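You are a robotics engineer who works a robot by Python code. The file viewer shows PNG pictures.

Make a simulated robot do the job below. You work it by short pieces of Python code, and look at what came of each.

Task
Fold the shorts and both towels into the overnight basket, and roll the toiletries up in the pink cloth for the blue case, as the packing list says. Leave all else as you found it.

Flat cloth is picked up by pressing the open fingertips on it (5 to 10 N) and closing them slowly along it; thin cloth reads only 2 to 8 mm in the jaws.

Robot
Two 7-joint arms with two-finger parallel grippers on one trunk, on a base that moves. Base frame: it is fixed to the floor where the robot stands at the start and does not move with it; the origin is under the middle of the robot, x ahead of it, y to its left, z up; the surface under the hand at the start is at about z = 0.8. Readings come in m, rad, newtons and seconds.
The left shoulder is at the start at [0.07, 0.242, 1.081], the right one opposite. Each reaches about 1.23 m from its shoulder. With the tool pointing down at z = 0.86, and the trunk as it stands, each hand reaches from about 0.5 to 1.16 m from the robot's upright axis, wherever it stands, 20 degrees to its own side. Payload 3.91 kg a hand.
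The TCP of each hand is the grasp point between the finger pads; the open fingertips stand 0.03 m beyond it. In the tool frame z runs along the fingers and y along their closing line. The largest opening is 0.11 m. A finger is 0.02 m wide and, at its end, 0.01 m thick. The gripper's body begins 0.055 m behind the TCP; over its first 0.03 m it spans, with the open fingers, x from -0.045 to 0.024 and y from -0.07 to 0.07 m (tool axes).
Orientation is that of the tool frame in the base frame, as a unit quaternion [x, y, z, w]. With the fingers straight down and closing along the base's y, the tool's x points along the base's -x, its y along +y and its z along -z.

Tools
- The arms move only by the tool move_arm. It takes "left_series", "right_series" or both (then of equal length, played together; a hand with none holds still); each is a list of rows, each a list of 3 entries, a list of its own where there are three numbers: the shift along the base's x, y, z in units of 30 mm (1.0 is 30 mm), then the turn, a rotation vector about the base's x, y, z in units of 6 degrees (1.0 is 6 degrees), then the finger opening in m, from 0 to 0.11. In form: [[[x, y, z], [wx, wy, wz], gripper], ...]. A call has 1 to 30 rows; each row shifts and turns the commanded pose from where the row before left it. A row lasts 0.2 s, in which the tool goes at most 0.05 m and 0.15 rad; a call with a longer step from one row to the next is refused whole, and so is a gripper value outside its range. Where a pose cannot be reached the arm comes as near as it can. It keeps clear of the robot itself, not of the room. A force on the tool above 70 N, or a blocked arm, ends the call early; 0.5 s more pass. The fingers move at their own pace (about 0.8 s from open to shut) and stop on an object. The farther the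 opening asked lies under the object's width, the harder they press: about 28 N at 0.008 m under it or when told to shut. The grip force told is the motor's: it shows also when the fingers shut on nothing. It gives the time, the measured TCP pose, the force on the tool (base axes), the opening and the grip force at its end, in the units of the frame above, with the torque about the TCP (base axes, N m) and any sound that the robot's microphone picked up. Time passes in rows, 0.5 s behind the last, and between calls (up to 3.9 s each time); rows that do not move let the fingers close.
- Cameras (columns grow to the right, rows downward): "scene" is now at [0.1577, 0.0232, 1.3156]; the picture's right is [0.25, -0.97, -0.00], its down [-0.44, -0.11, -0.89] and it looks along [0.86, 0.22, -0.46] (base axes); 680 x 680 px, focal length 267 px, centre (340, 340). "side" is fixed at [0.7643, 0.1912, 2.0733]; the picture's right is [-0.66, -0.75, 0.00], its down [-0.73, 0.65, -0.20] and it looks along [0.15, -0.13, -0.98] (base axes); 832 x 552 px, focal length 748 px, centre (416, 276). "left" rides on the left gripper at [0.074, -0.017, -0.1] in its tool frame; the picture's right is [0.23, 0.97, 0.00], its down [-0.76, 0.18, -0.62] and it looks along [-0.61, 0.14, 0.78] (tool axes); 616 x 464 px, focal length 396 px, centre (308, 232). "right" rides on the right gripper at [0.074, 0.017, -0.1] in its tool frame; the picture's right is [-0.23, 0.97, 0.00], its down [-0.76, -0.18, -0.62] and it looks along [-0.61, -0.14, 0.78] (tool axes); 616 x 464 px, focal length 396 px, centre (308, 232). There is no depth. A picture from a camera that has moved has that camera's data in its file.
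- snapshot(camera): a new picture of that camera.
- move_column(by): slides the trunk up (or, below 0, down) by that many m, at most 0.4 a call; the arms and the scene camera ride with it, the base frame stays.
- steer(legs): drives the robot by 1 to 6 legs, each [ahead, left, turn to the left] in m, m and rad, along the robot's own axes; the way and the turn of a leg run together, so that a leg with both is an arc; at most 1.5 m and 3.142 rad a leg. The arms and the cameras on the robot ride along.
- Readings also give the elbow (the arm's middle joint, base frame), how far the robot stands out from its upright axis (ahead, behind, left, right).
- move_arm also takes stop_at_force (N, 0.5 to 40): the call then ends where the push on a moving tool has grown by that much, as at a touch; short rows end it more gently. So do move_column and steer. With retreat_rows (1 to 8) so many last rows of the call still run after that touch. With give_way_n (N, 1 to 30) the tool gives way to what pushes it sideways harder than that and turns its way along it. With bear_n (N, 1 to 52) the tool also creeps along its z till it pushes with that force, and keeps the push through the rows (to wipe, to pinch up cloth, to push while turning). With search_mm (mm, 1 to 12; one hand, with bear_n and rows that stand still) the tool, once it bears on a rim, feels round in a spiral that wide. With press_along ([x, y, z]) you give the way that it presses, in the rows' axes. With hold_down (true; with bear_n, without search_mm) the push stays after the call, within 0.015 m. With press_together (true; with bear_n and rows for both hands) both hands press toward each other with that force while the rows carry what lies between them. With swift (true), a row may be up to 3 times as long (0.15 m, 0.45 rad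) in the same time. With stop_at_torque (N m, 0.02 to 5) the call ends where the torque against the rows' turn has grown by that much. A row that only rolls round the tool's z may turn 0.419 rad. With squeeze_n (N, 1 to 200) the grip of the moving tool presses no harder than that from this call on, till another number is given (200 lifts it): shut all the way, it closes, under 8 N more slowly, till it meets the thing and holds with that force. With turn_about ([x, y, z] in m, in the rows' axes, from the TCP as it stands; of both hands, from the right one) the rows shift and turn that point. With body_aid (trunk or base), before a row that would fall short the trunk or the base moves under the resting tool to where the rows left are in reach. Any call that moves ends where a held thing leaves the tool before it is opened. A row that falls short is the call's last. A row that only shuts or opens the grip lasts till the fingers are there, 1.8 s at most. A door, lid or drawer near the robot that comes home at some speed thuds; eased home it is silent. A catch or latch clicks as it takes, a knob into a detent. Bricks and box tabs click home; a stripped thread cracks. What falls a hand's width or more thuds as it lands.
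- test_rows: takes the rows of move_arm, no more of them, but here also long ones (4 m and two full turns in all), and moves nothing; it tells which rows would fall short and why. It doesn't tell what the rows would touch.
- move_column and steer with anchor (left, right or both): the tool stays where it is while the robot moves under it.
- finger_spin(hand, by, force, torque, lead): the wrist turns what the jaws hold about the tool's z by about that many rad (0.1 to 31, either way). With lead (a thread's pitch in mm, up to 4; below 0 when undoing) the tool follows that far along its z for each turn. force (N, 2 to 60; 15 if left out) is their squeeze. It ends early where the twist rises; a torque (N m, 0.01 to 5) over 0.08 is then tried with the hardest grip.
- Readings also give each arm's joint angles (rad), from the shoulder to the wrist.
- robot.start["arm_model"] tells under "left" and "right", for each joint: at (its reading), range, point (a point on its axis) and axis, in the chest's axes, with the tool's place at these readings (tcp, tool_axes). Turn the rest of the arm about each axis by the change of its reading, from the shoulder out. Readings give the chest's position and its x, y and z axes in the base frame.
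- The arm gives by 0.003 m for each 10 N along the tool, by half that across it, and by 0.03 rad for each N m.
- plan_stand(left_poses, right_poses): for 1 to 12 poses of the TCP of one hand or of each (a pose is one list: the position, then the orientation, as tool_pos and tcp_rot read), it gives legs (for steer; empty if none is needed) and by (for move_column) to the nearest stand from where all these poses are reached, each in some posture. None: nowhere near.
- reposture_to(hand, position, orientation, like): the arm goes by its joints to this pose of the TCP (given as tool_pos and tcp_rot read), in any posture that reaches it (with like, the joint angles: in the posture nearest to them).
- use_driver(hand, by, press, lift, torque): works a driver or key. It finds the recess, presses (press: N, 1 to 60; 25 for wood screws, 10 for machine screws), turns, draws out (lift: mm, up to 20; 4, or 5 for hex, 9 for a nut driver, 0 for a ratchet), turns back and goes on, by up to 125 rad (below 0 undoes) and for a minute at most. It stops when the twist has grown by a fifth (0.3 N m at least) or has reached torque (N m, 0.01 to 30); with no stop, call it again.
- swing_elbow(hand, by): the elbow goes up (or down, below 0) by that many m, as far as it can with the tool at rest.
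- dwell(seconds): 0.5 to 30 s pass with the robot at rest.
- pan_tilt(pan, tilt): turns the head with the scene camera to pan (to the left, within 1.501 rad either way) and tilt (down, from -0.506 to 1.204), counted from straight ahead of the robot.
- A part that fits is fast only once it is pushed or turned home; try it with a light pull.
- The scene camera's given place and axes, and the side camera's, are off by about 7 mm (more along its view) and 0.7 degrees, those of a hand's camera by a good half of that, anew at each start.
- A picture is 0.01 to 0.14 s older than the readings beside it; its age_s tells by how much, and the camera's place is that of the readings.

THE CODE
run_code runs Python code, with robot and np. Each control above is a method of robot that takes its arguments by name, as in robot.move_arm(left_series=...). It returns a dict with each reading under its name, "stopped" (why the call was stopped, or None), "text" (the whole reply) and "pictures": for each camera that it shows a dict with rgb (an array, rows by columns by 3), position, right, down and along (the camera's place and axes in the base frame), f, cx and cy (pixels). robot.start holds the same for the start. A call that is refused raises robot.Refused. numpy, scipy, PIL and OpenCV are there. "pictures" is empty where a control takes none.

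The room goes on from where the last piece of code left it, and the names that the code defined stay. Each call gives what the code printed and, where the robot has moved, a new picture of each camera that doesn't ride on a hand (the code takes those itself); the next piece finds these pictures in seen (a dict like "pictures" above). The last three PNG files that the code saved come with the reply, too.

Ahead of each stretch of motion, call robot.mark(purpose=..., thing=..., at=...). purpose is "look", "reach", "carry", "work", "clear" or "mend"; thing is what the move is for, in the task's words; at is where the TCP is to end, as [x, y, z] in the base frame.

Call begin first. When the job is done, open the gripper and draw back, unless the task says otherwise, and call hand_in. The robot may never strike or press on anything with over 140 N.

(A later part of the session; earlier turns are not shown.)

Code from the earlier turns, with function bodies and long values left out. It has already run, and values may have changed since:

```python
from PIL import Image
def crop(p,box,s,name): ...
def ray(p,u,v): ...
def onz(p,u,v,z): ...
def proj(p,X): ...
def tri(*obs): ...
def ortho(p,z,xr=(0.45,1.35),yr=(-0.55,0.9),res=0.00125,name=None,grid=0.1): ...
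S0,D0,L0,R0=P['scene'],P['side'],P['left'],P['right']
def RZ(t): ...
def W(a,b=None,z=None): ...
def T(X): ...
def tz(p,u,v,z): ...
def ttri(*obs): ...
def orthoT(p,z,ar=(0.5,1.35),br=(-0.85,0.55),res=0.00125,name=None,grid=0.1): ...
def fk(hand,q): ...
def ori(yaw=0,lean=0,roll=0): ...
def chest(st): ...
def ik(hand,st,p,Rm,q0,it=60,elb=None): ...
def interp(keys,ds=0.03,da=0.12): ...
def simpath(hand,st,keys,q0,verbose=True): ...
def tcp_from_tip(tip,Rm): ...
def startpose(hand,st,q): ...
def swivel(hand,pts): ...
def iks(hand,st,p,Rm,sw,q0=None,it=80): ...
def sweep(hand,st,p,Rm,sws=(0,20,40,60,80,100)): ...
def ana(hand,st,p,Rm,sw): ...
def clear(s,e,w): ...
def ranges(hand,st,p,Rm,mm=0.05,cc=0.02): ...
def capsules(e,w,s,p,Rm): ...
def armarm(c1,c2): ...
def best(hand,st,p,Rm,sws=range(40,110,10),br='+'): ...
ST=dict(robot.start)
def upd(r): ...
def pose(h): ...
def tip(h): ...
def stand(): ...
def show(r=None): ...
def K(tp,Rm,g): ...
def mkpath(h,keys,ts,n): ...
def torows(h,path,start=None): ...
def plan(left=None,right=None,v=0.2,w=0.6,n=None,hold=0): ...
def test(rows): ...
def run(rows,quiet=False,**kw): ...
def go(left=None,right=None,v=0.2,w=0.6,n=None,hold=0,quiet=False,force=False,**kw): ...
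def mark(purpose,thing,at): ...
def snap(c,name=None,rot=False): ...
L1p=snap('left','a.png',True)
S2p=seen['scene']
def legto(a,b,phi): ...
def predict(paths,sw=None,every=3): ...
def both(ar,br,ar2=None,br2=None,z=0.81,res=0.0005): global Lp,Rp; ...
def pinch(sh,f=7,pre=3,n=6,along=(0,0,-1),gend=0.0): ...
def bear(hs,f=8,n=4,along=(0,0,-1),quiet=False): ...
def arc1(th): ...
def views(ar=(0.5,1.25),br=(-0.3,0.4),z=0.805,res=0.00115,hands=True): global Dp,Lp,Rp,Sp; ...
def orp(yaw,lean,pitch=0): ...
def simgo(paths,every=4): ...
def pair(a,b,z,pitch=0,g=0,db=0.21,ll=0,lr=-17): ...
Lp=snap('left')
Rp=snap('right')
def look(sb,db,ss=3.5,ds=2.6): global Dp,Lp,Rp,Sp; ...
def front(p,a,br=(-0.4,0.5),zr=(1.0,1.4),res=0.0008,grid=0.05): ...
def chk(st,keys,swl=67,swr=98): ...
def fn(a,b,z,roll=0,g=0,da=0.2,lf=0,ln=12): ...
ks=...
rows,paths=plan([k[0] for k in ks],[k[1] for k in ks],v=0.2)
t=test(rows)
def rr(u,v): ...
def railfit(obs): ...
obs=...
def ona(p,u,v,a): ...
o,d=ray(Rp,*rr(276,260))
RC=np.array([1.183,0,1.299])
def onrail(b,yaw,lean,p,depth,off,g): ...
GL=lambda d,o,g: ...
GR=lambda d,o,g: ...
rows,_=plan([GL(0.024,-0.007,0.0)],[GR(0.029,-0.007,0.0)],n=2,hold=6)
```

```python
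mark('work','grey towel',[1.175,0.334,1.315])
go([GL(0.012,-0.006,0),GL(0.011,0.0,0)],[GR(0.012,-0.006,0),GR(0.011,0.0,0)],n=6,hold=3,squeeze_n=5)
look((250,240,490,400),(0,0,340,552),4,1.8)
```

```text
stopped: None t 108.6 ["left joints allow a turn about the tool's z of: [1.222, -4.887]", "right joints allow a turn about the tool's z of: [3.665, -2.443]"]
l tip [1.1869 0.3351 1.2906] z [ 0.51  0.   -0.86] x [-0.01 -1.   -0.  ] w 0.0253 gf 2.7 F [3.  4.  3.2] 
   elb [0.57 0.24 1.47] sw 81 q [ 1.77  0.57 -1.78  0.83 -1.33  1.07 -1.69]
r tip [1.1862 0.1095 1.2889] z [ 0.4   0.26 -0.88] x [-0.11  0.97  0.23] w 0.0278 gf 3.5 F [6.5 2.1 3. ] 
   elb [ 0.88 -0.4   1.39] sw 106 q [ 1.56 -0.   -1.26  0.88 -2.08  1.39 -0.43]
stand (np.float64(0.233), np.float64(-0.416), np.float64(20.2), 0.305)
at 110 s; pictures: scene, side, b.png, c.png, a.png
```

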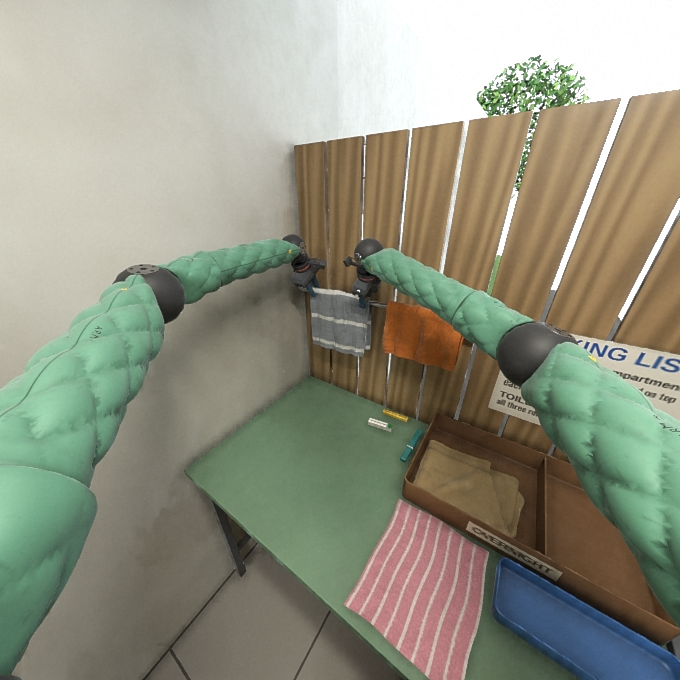

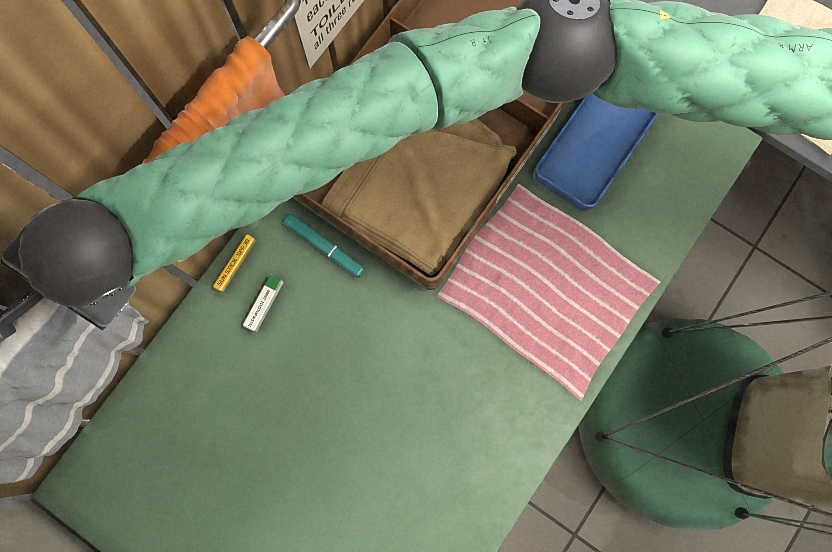

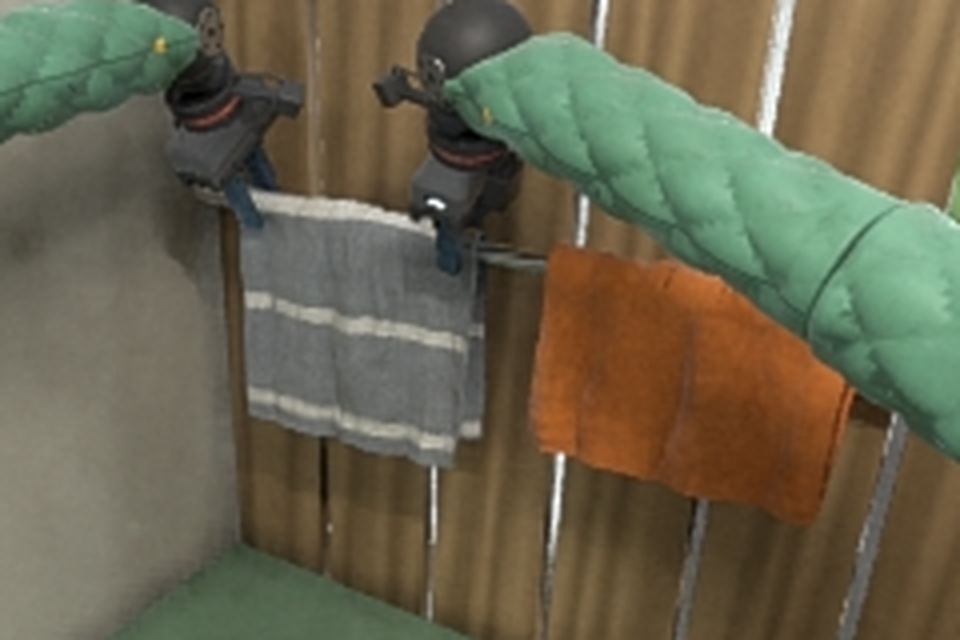

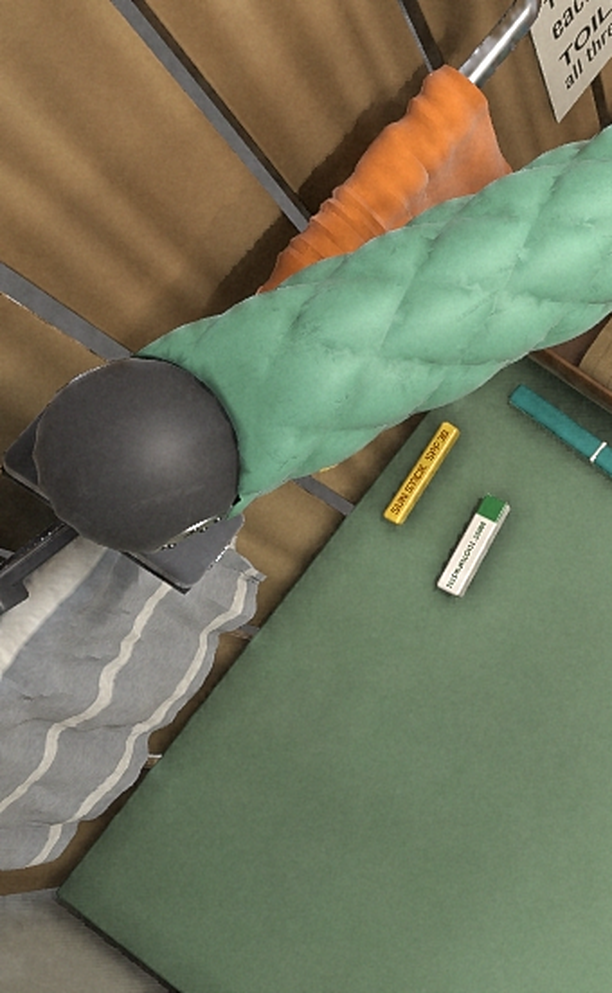

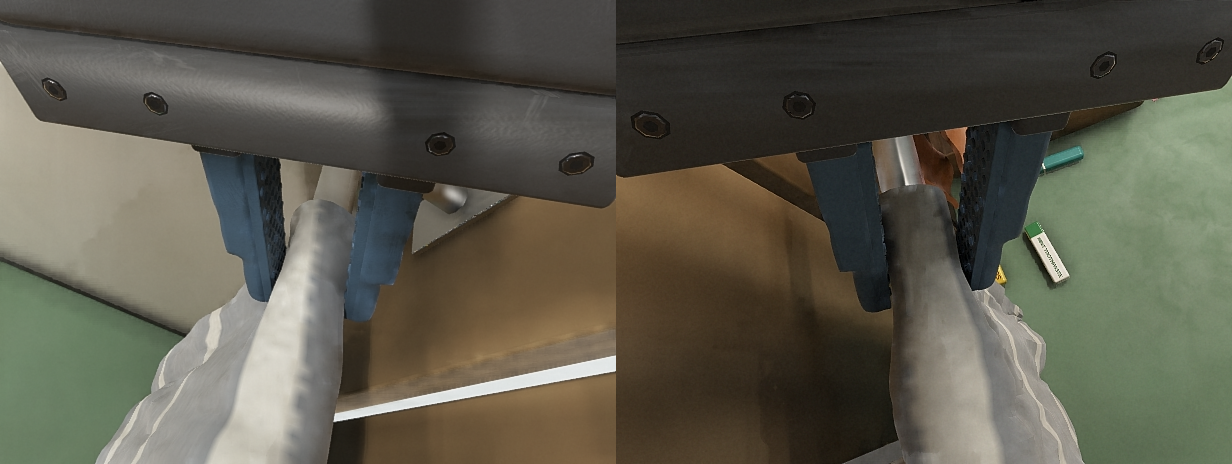

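```python
mark('work','grey towel',[1.155,0.334,1.35])
go([GL(0.009,0.002,0)],[GR(0.0105,0.003,0)],n=2,hold=1,squeeze_n=9)
go([GL(-0.024,0.001,0)],[GR(-0.024,0.002,0)],n=10,hold=1)
look((250,240,490,400),(0,0,340,552),4,1.8)
```

```text
stopped: None t 110.7 ["left joints allow a turn about the tool's z of: [1.222, -4.887]", "right joints allow a turn about the tool's z of: [3.665, -2.443]"]
l tip [1.1873 0.3348 1.2907] z [ 0.5   0.   -0.87] x [ 0. -1. -0.] w 0.0238 gf 7.5 F [-1.5  4.7  0.8] 
   elb [0.57 0.23 1.47] sw 81 q [ 1.77  0.56 -1.78  0.82 -1.33  1.08 -1.68]
r tip [1.1877 0.11   1.2899] z [ 0.39  0.26 -0.88] x [-0.11  0.97  0.24] w 0.0242 gf 7.5 F [-0.1 -1.5 -0.8] 
   elb [ 0.87 -0.4   1.39] sw 107 q [ 1.56 -0.01 -1.26  0.87 -2.06  1.39 -0.44]
stand (np.float64(0.233), np.float64(-0.416), np.float64(20.2), 0.305)
stopped: None t 114.7 ["left joints allow a turn about the tool's z of: [1.222, -4.887]", "right joints allow a turn about the tool's z of: [3.665, -2.443]"]
l tip [1.1739 0.3295 1.3211] z [ 0.5  -0.01 -0.87] x [-0.01 -1.    0.  ] w 0.0062 gf 10.1 F [ 0.8  3.1 -0.4] 
   elb [0.55 0.24 1.49] sw 81 q [ 1.81  0.59 -1.8   0.87 -1.31  1.1  -1.66]
r tip [1.1752 0.1083 1.3229] z [ 0.39  0.25 -0.88] x [-0.1   0.97  0.23] w 0.013 gf 7.3 F [0.  1.  0.5] 
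   elb [ 0.88 -0.4   1.4 ] sw 107 q [ 1.58 -0.   -1.23  0.91 -2.08  1.44 -0.42]
stand (np.float64(0.233), np.float64(-0.416), np.float64(20.2), 0.306)
at 115 s; pictures: scene, side, b.png, c.png, a.png
```

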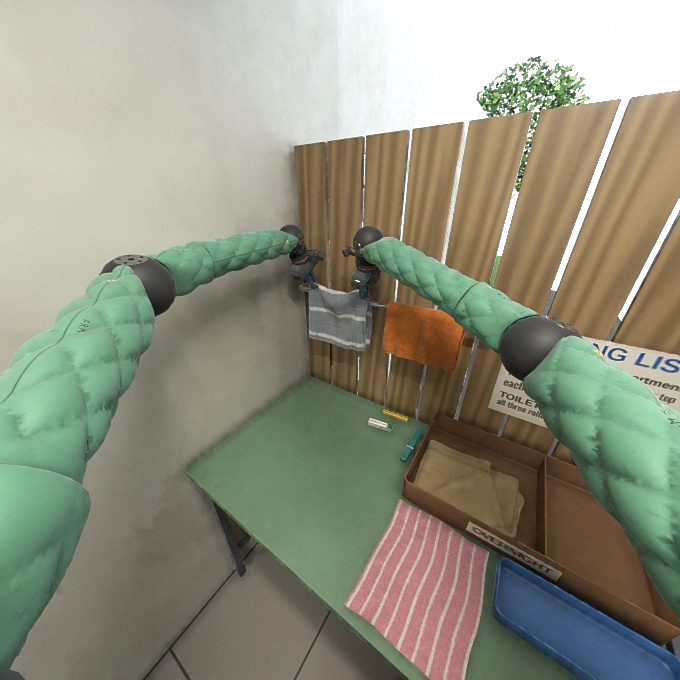

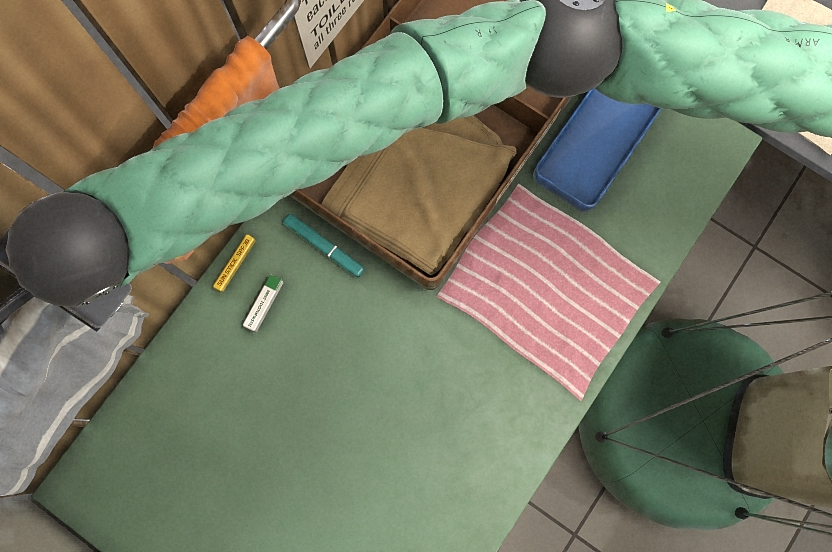

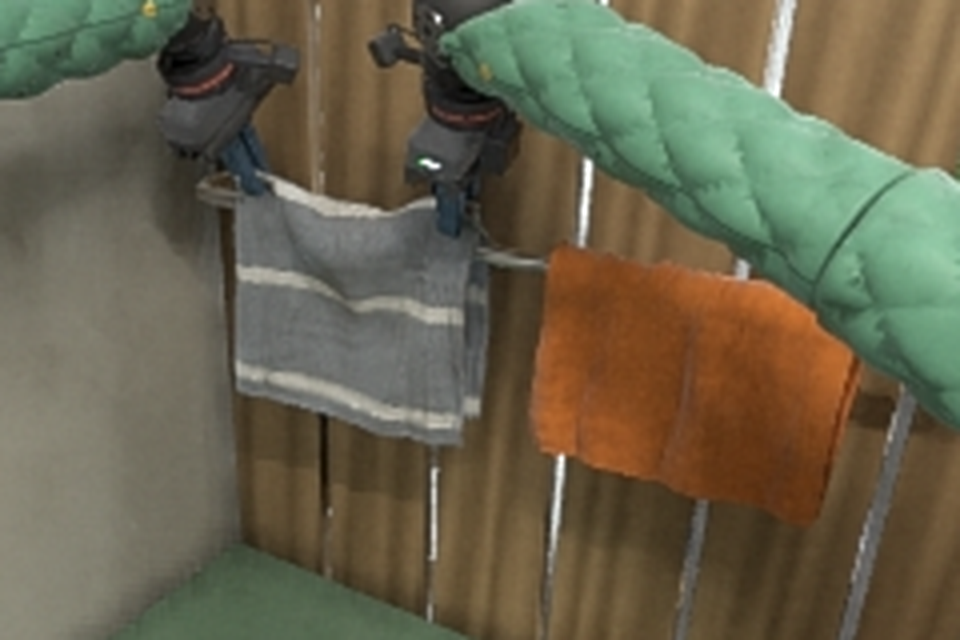

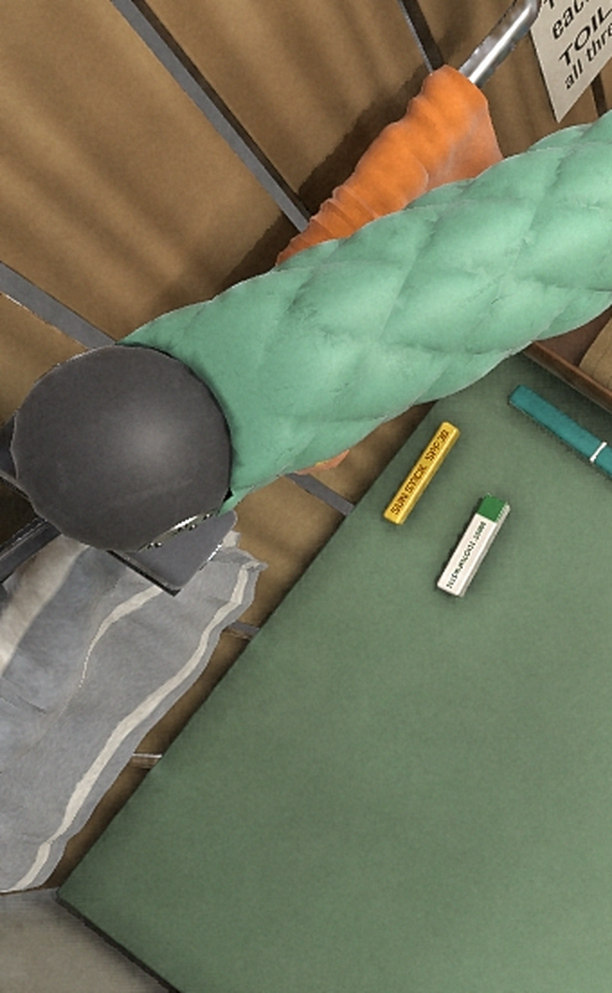

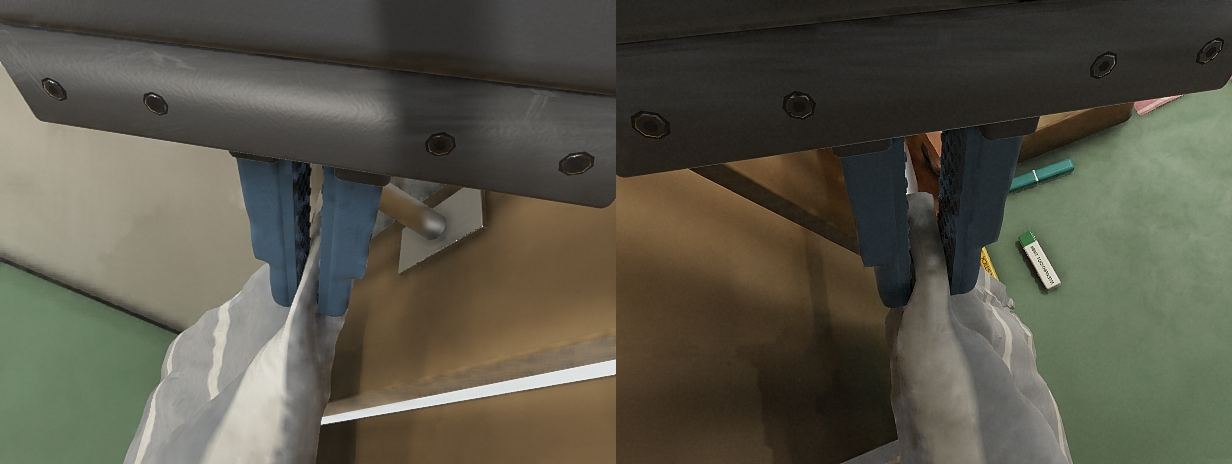

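```python
mark('carry','grey towel',[1.0,0.09,1.15])
run({h:[[[0,0,0],[0,0,0],0.0]]*2 for h in('left','right')},squeeze_n=200)
ks=[pair(1.15,0.21,1.40,31,db=0.228,lr=-15),pair(1.105,0.19,1.51,34,db=0.232,lr=-15),pair(1.03,0.11,1.47,30,db=0.232,lr=-15),pair(1.0,-0.01,1.27,22,db=0.232,lr=-15),pair(1.03,-0.03,1.10,18,db=0.232,lr=-15)]
rows,paths=plan([k[0] for k in ks],[k[1] for k in ks],v=0.16);t=test(rows);print(len(rows['left']),t);predict(paths,every=4)
if t=='every row is in reach' and min(ST['left_gripper_width'],ST['right_gripper_width'])>0.001:run(rows)
look((270,300,470,520),(150,200,520,552),4,2.6)
```

```text
stopped: None t 115.8 ["left joints allow a turn about the tool's z of: [1.222, -4.887]", "right joints allow a turn about the tool's z of: [3.665, -2.443]"]
l tip [1.1743 0.3299 1.3214] z [ 0.5  -0.   -0.86] x [-0.01 -1.    0.  ] w 0.0053 gf 28.1 F [ 0.7  2.9 -0.3] 
   elb [0.55 0.24 1.49] sw 81 q [ 1.81  0.59 -1.8   0.88 -1.32  1.09 -1.66]
r tip [1.1745 0.1087 1.3236] z [ 0.39  0.26 -0.88] x [-0.1   0.97  0.24] w 0.0061 gf 14.3 F [0.2 1.3 0.4] 
   elb [ 0.88 -0.4   1.4 ] sw 107 q [ 1.58 -0.   -1.23  0.9  -2.08  1.44 -0.41]
stand (np.float64(0.233), np.float64(-0.416), np.float64(20.2), 0.306)
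23 every row is in reach
 0 | l m0.77 e[0.57 0.24 1.49] c0.08 | r m0.40 e[ 0.88 -0.39  1.41] c0.36 aa 0.05
 4 | l m0.74 e[0.53 0.25 1.55] c0.09 | r m0.44 e[ 0.89 -0.41  1.45] c0.38 aa 0.06
 8 | l m0.69 e[0.45 0.28 1.58] c0.10 | r m0.32 e[ 0.9  -0.47  1.46] c0.43 aa 0.06
12 | l m0.72 e[0.44 0.31 1.55] c0.08 | r m0.30 e[ 0.93 -0.59  1.39] c0.49 aa 0.06
16 | l m0.76 e[0.46 0.31 1.48] c0.07 | r m0.39 e[ 0.92 -0.67  1.31] c0.41 aa 0.06
20 | l m0.77 e[0.5  0.3  1.42] c0.09 | r m0.51 e[ 0.91 -0.69  1.25] c0.35 aa 0.06
22 | l m0.77 e[0.51 0.29 1.4 ] c0.09 | r m0.56 e[ 0.9  -0.69  1.23] c0.33 aa 0.06
stopped: None t 121.7 ["left joints allow a turn about the tool's z of: [1.92, -4.014]", "right joints allow a turn about the tool's z of: [3.665, -2.967]"]
l tip [1.0306 0.087  1.0993] z [ 0.31  0.   -0.95] x [ 0. -1. -0.] w 0.0053 gf 28.1 F [0.3 1.8 0. ] 
   elb [0.51 0.28 1.46] sw 72 q [ 1.78  0.69 -2.    1.61 -1.61  1.   -0.98]
r tip [ 1.0312 -0.1452  1.1001] z [ 0.3   0.26 -0.92] x [-0.09  0.97  0.25] w 0.0053 gf 28.7 F [-0.   1.2  0. ] 
   elb [ 0.9  -0.7   1.24] sw 106 q [ 1.24  0.55 -1.28  1.79 -2.13  1.45 -0.09]
stand (np.float64(0.233), np.float64(-0.416), np.float64(20.2), 0.3)
at 123 s; pictures: scene, side, b.png, c.png, a.png
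```

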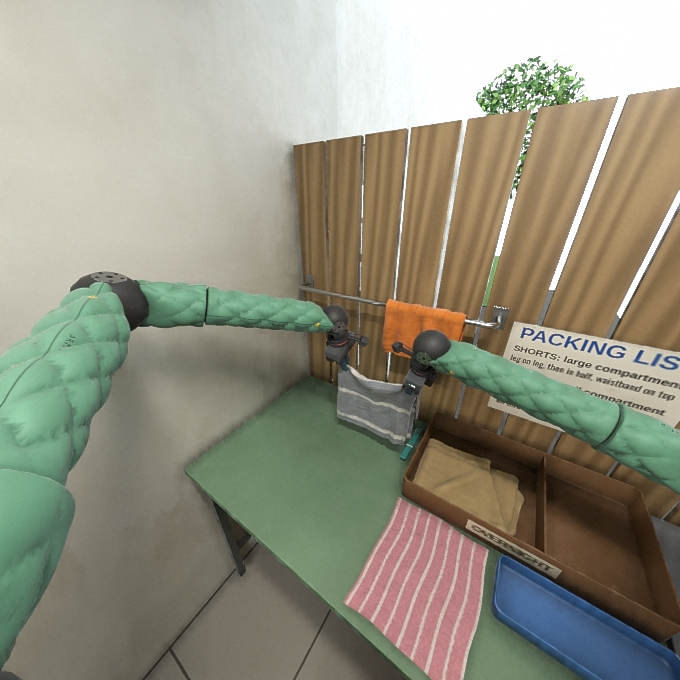

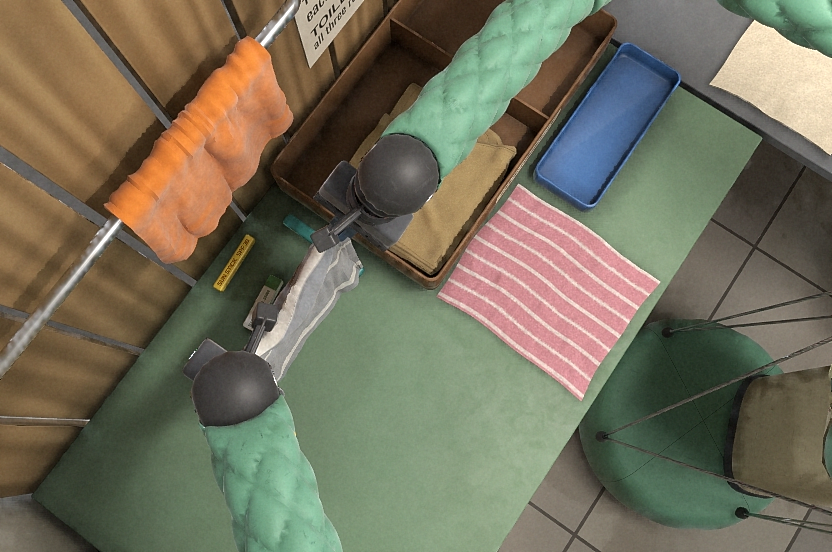

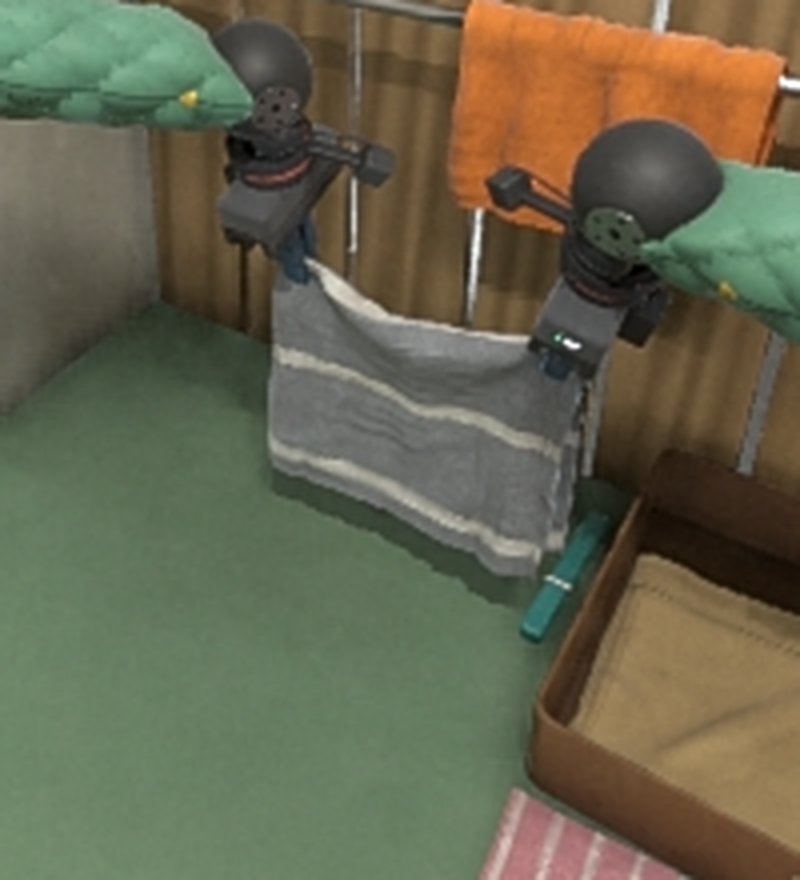

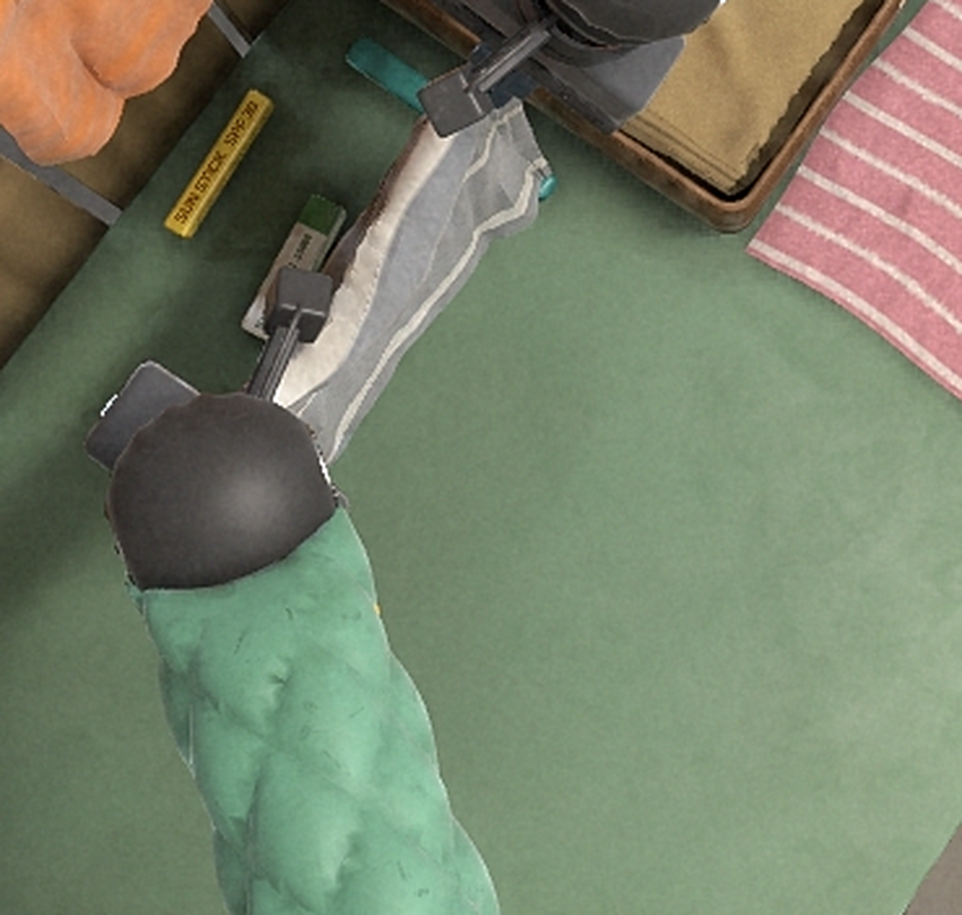

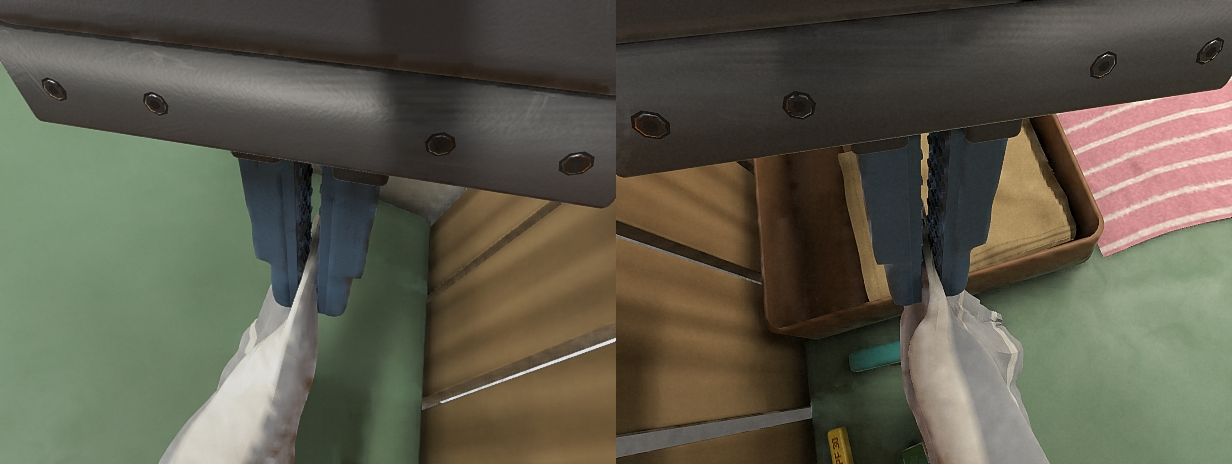

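```python
D_=0.243
ks=[pair(1.003,-0.022,1.04,18,db=D_,lr=-15),pair(0.975,-0.022,0.998,18,db=D_,lr=-15),pair(0.875,-0.025,0.902,20,db=D_,lr=-15),pair(0.775,-0.028,0.822,22,db=D_,lr=-15)]
rows,paths=plan([k[0] for k in ks],[k[1] for k in ks],v=0.11);t=test(rows);print(len(rows['left']),t);predict(paths,every=4)
```

```text
18 every row is in reach
 0 | l m0.57 e[0.52 0.28 1.44] c0.10 | r m0.58 e[ 0.9  -0.7   1.23] c0.33 aa 0.06
 4 | l m0.55 e[0.5  0.3  1.41] c0.09 | r m0.62 e[ 0.89 -0.7   1.19] c0.29 aa 0.07
 8 | l m0.53 e[0.46 0.32 1.37] c0.06 | r m0.49 e[ 0.87 -0.7   1.15] c0.25 aa 0.07
12 | l m0.52 e[0.41 0.34 1.33] c0.04 | r m0.32 e[ 0.85 -0.7   1.11] c0.20 aa 0.07
16 | l m0.53 e[0.37 0.35 1.3 ] c0.03 | r m0.20 e[ 0.84 -0.69  1.09] c0.15 aa 0.07
17 | l m0.53 e[0.36 0.35 1.29] c0.03 | r m0.18 e[ 0.84 -0.68  1.09] c0.14 aa 0.07
at 123 s; pictures: scene, side
```

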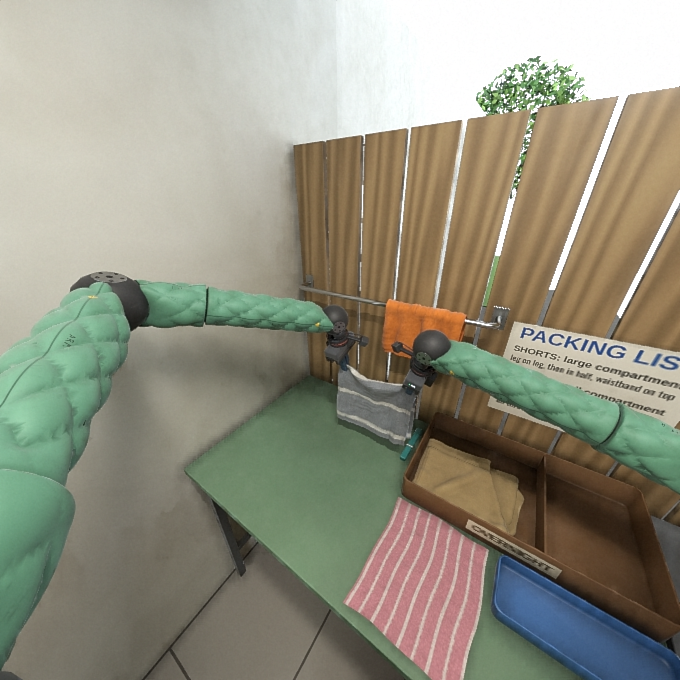

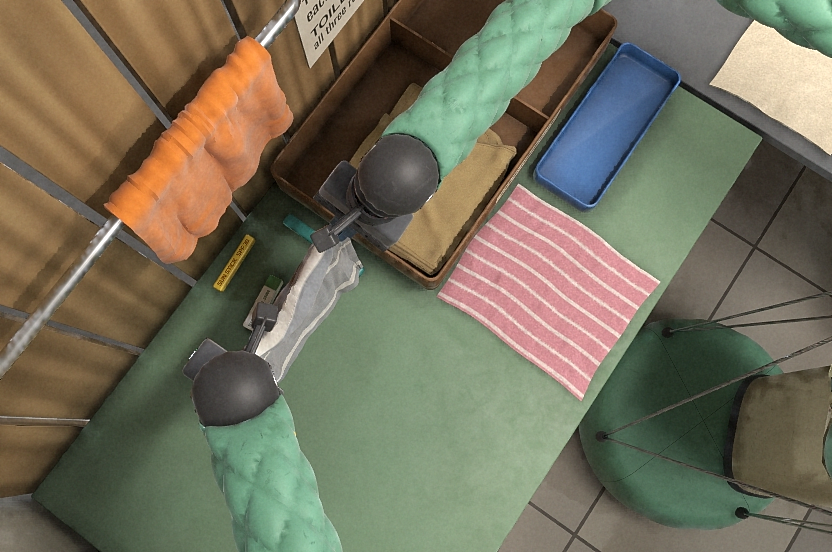

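```python
mark('work','grey towel',[0.765,0.094,0.85])
run(rows)
mark('clear','grey towel',[0.75,0.08,0.9])
def opento(g,n=3,hs=('left','right')):
    return run({h:[[[0,0,0],[0,0,0],g]]*n for h in hs},quiet=True)
opento(0.03,2)
ks=[pair(0.748,-0.028,0.820,18,0.035,db=D_,lr=-15),pair(0.742,-0.032,0.84,14,0.04,db=D_,lr=-15),pair(0.76,-0.045,0.885,8,0.045,db=D_,lr=-15)]
go([k[0] for k in ks],[k[1] for k in ks],v=0.08)
views(ar=(0.65,1.1),br=(-0.25,0.2),res=0.00075)
```

```text
stopped: None t 128.1 ["left joints allow a turn about the tool's z of: [2.793, -4.887]", "right joints allow a turn about the tool's z of: [2.967, -4.189]"]
l tip [0.7743 0.0923 0.8225] z [ 0.37 -0.   -0.93] x [-0. -1.  0.] w 0.0053 gf 28.3 F [0.7 2.2 0.1] 
   elb [0.37 0.35 1.32] sw 67 q [ 1.46  0.98 -2.16  1.97 -2.36  0.74 -0.52]
r tip [ 0.774  -0.1505  0.8218] z [ 0.36  0.26 -0.9 ] x [-0.09  0.97  0.24] w 0.0053 gf 27.6 F [0.4 0.9 0.4] 
   elb [ 0.81 -0.7   1.06] sw 111 q [ 0.86  0.48 -1.55  2.   -2.72  1.41  0.29]
stand (np.float64(0.233), np.float64(-0.416), np.float64(20.2), 0.299)
stopped: None t 130.9 ["left joints allow a turn about the tool's z of: [2.269, -3.84]", "right joints allow a turn about the tool's z of: [3.316, -4.189]"]
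l tip [0.76   0.0763 0.8845] z [ 0.14  0.   -0.99] x [ 0. -1. -0.] w 0.0443 gf 0.1 F [0.1 1.  0. ] 
   elb [0.39 0.35 1.37] sw 69 q [ 1.59  0.95 -2.16  2.01 -1.96  0.96 -0.71]
r tip [ 0.7602 -0.167   0.8854] z [ 0.13  0.26 -0.96] x [-0.03  0.97  0.26] w 0.0443 gf 0.2 F [0.2 0.3 0. ] 
   elb [ 0.82 -0.72  1.08] sw 112 q [ 0.89  0.53 -1.43  2.08 -2.39  1.44  0.25]
stand (np.float64(0.233), np.float64(-0.416), np.float64(20.2), 0.3)
at 131 s; pictures: scene, side, b.png, a.png
```

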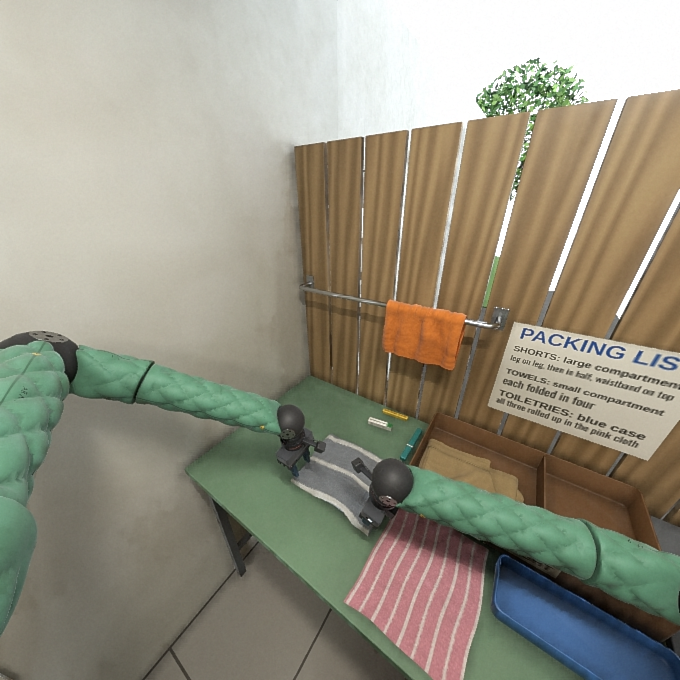

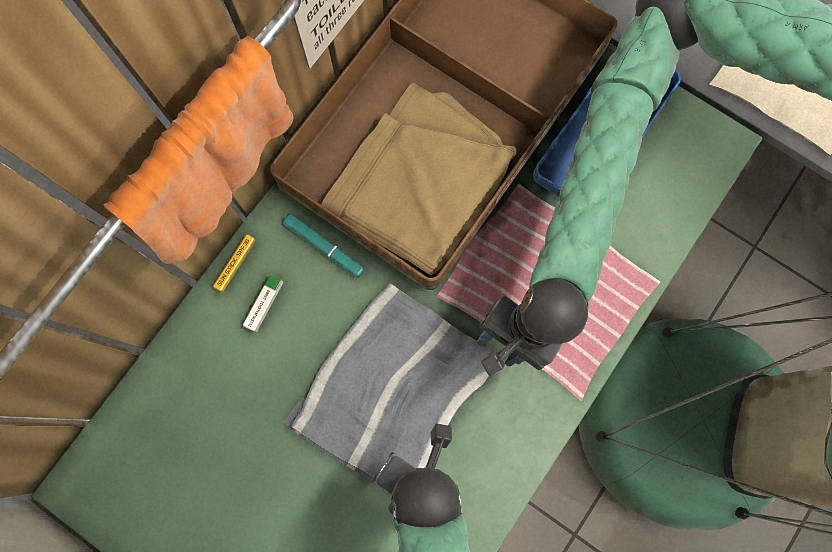

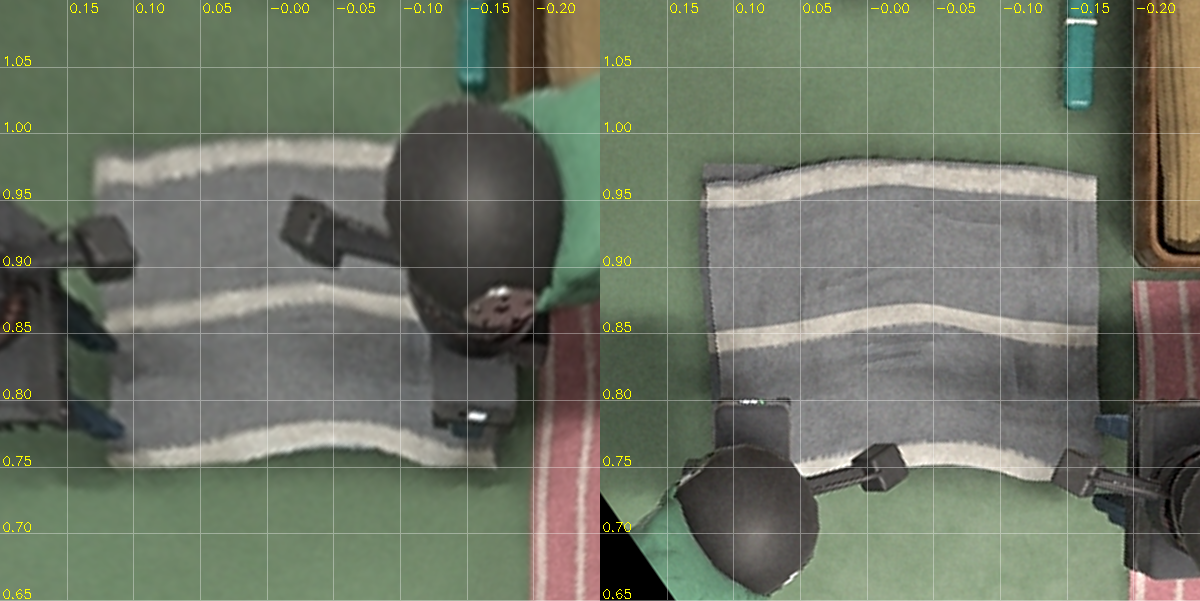

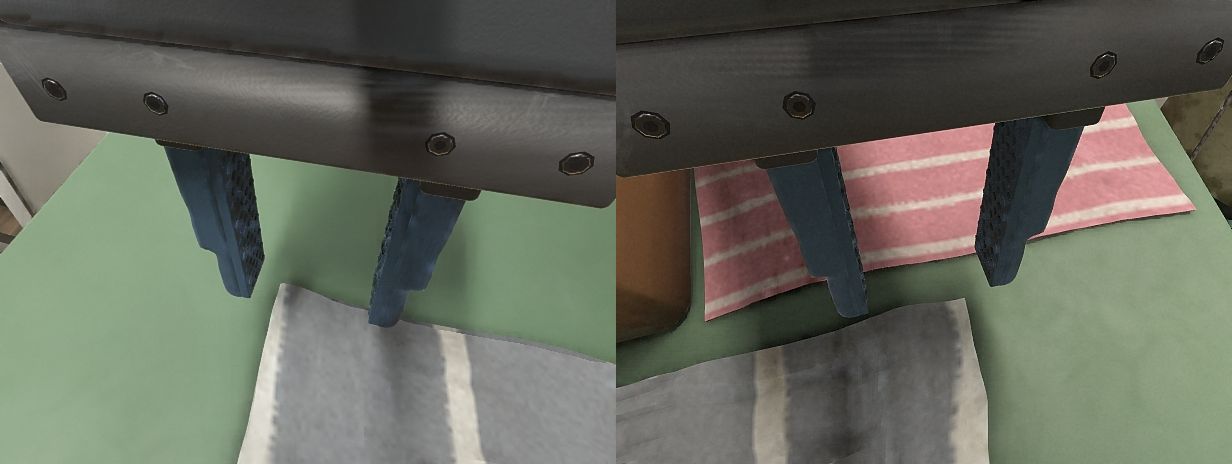

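```python
f=fn(0.866,-0.022,0.835,0,0.06,da=0.178,lf=0,ln=12)
kl=[K([0.89,0.04,0.895],ori(50,0),0.055),f[0]]
kr=[K([0.755,-0.12,0.89],ori(-50,0),0.055),f[1]]
rows,paths=plan(kl,kr,v=0.15,w=0.62);t=test(rows);print(len(rows['left']),t);predict(paths,every=2)
mark('reach','grey towel',[0.955,-0.022,0.865])
if t=='every row is in reach':run(rows)
both((0.87,1.05),(-0.17,0.12),(0.68,0.86),(-0.17,0.12),z=0.806)
```

```text
14 every row is in reach
 0 | l m0.41 e[0.41 0.34 1.36] c0.04 | r m0.46 e[ 0.83 -0.71  1.08] c0.18 aa 0.06
 2 | l m0.44 e[0.45 0.33 1.36] c0.06 | r m0.50 e[ 0.84 -0.68  1.09] c0.19 aa 0.05
 4 | l m0.47 e[0.5  0.3  1.36] c0.08 | r m0.45 e[ 0.84 -0.65  1.09] c0.19 aa 0.06
 6 | l m0.49 e[0.53 0.28 1.36] c0.11 | r m0.37 e[ 0.85 -0.6   1.1 ] c0.20 aa 0.04
 8 | l m0.50 e[0.56 0.26 1.35] c0.13 | r m0.35 e[ 0.85 -0.57  1.1 ] c0.20 aa 0.04
10 | l m0.50 e[0.58 0.24 1.33] c0.15 | r m0.37 e[ 0.84 -0.54  1.09] c0.19 aa 0.04
12 | l m0.50 e[0.6  0.22 1.32] c0.16 | r m0.40 e[ 0.83 -0.52  1.09] c0.18 aa 0.04
13 | l m0.50 e[0.6  0.22 1.31] c0.17 | r m0.42 e[ 0.83 -0.51  1.08] c0.18 aa 0.04
stopped: None t 134.3 ["left joints allow a turn about the tool's z of: [0.524, -5.411]", "right joints allow a turn about the tool's z of: [4.712, -1.92]"]
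l tip [ 0.9552 -0.0226  0.835 ] z [-0. -0. -1.] x [-1. -0.  0.] w 0.0582 gf 0.0 F [0.2 0.3 0.5] 
   elb [0.6  0.21 1.33] sw 66 q [ 1.51  0.49 -2.11  1.51 -1.6   1.   -2.44]
r tip [ 0.7768 -0.0215  0.8348] z [ 0.21 -0.   -0.98] x [-0.98 -0.   -0.21] w 0.0582 gf 0.1 F [0.2 0.3 0.3] 
   elb [ 0.87 -0.49  1.18] sw 94 q [ 1.2   0.14 -1.79  1.66 -2.17  1.43 -1.16]
stand (np.float64(0.233), np.float64(-0.416), np.float64(20.2), 0.301)
at 134 s; pictures: scene, side, a.png, b.png
```

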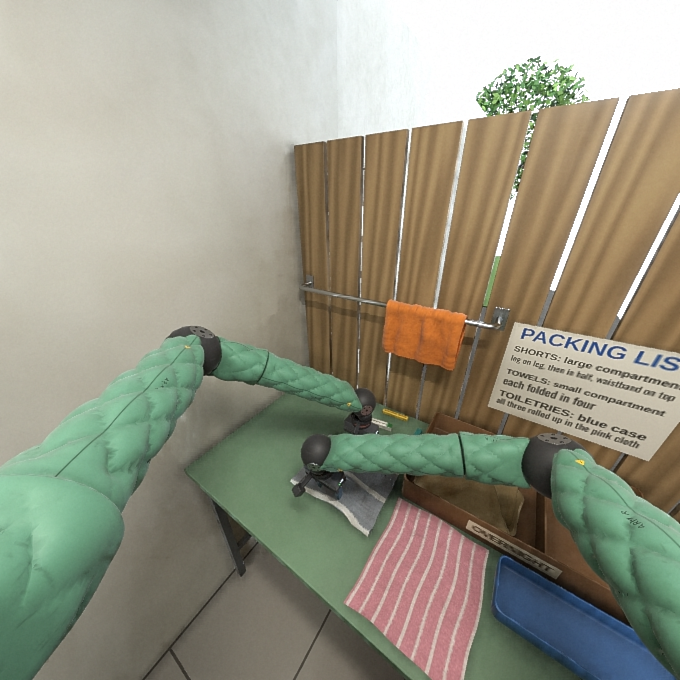

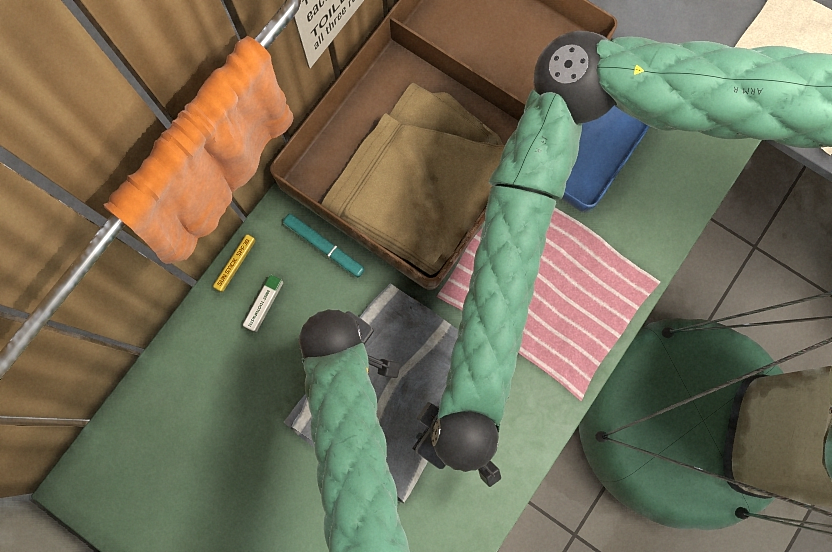

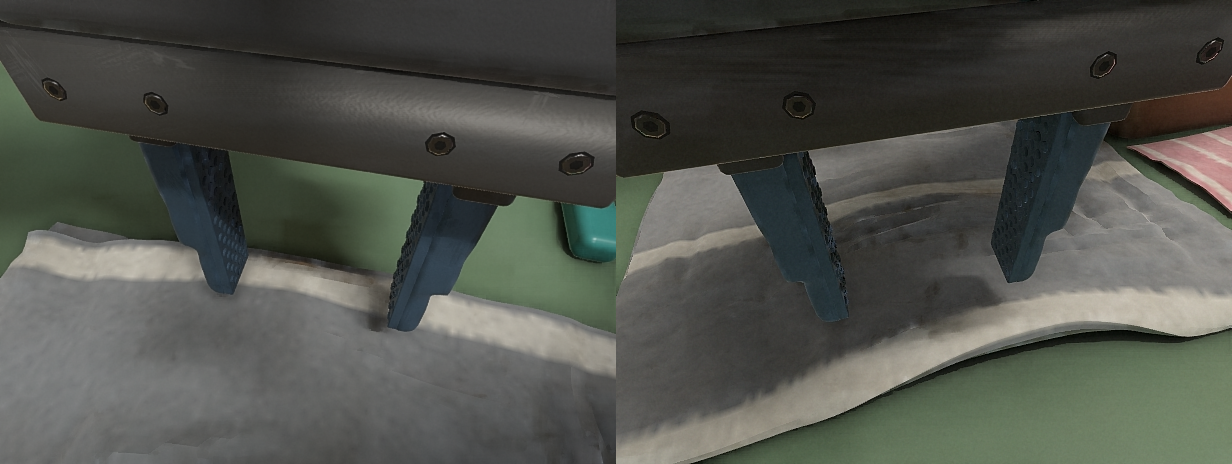

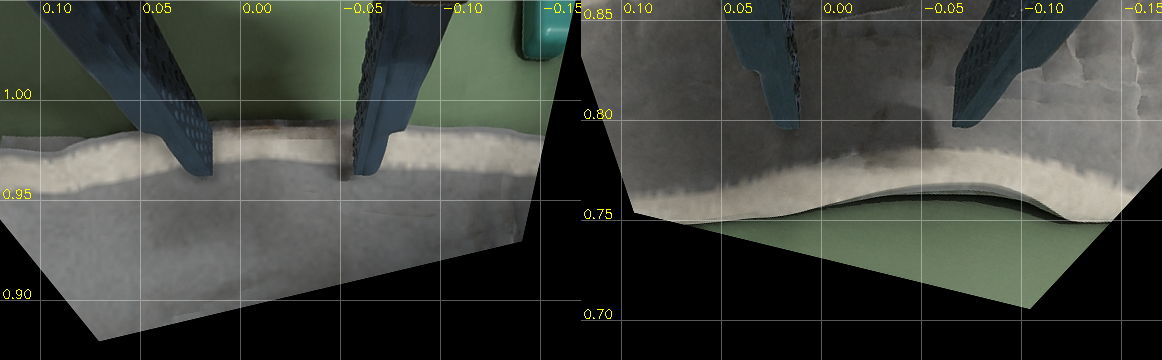

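```python
def press_pinch(kl,kr,thing,f=8,n=7,sh=None):
    hs=[h for h,k in(('left',kl),('right',kr)) if k]
    mark('reach',thing,(kl or kr)[-1][0])
    go(kl,kr,v=0.08,quiet=True)
    bear(hs,f=f,n=3,quiet=True)
    for _ in range(3):
        if min(T(ST[h+'_wrist_force'])[2] for h in hs)<0.65*f: bear(hs,f=f,n=2,quiet=True)
    print('bearing',[(h,tip(h).round(4),T(ST[h+'_wrist_force']).round(1)) for h in hs])
    mark('work',thing,(kl or kr)[-1][0])
    return pinch(sh or {h:[0,0,0] for h in hs},f=f,pre=0,n=n)
f=fn(0.8695,-0.023,0.805,0,0.06,da=0.181,lf=0,ln=12)
press_pinch([f[0]],[f[1]],'grey towel')
views(ar=(0.65,1.1),br=(-0.25,0.2),res=0.00075)
```

```text
bearing [('left', array([ 0.9595, -0.0225,  0.8065]), array([-1.5,  0.1,  7.6])), ('right', array([ 0.7783, -0.023 ,  0.8077]), array([ 1. , -0.1,  8.5]))]
stopped: None t 139.8 ["left joints allow a turn about the tool's z of: [0.524, -5.411]", "right joints allow a turn about the tool's z of: [4.712, -2.094]"]
l tip [ 0.9604 -0.0222  0.8067] z [ 0. -0. -1.] x [-1.    0.01 -0.  ] w 0.0125 gf 23.6 F [0.7 1.4 7.7] 
   elb [0.6  0.2  1.31] sw 66 q [ 1.47  0.47 -2.11  1.46 -1.62  0.98 -2.46]
r tip [ 0.7781 -0.0235  0.8078] z [ 0.21 -0.   -0.98] x [-0.98 -0.   -0.21] w 0.0102 gf 27.0 F [ 0.3 -0.2  8.1] 
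   elb [ 0.86 -0.49  1.17] sw 94 q [ 1.18  0.14 -1.81  1.62 -2.2   1.4  -1.16]
stand (np.float64(0.233), np.float64(-0.416), np.float64(20.2), 0.301)
at 140 s; pictures: scene, side, b.png, a.png
```

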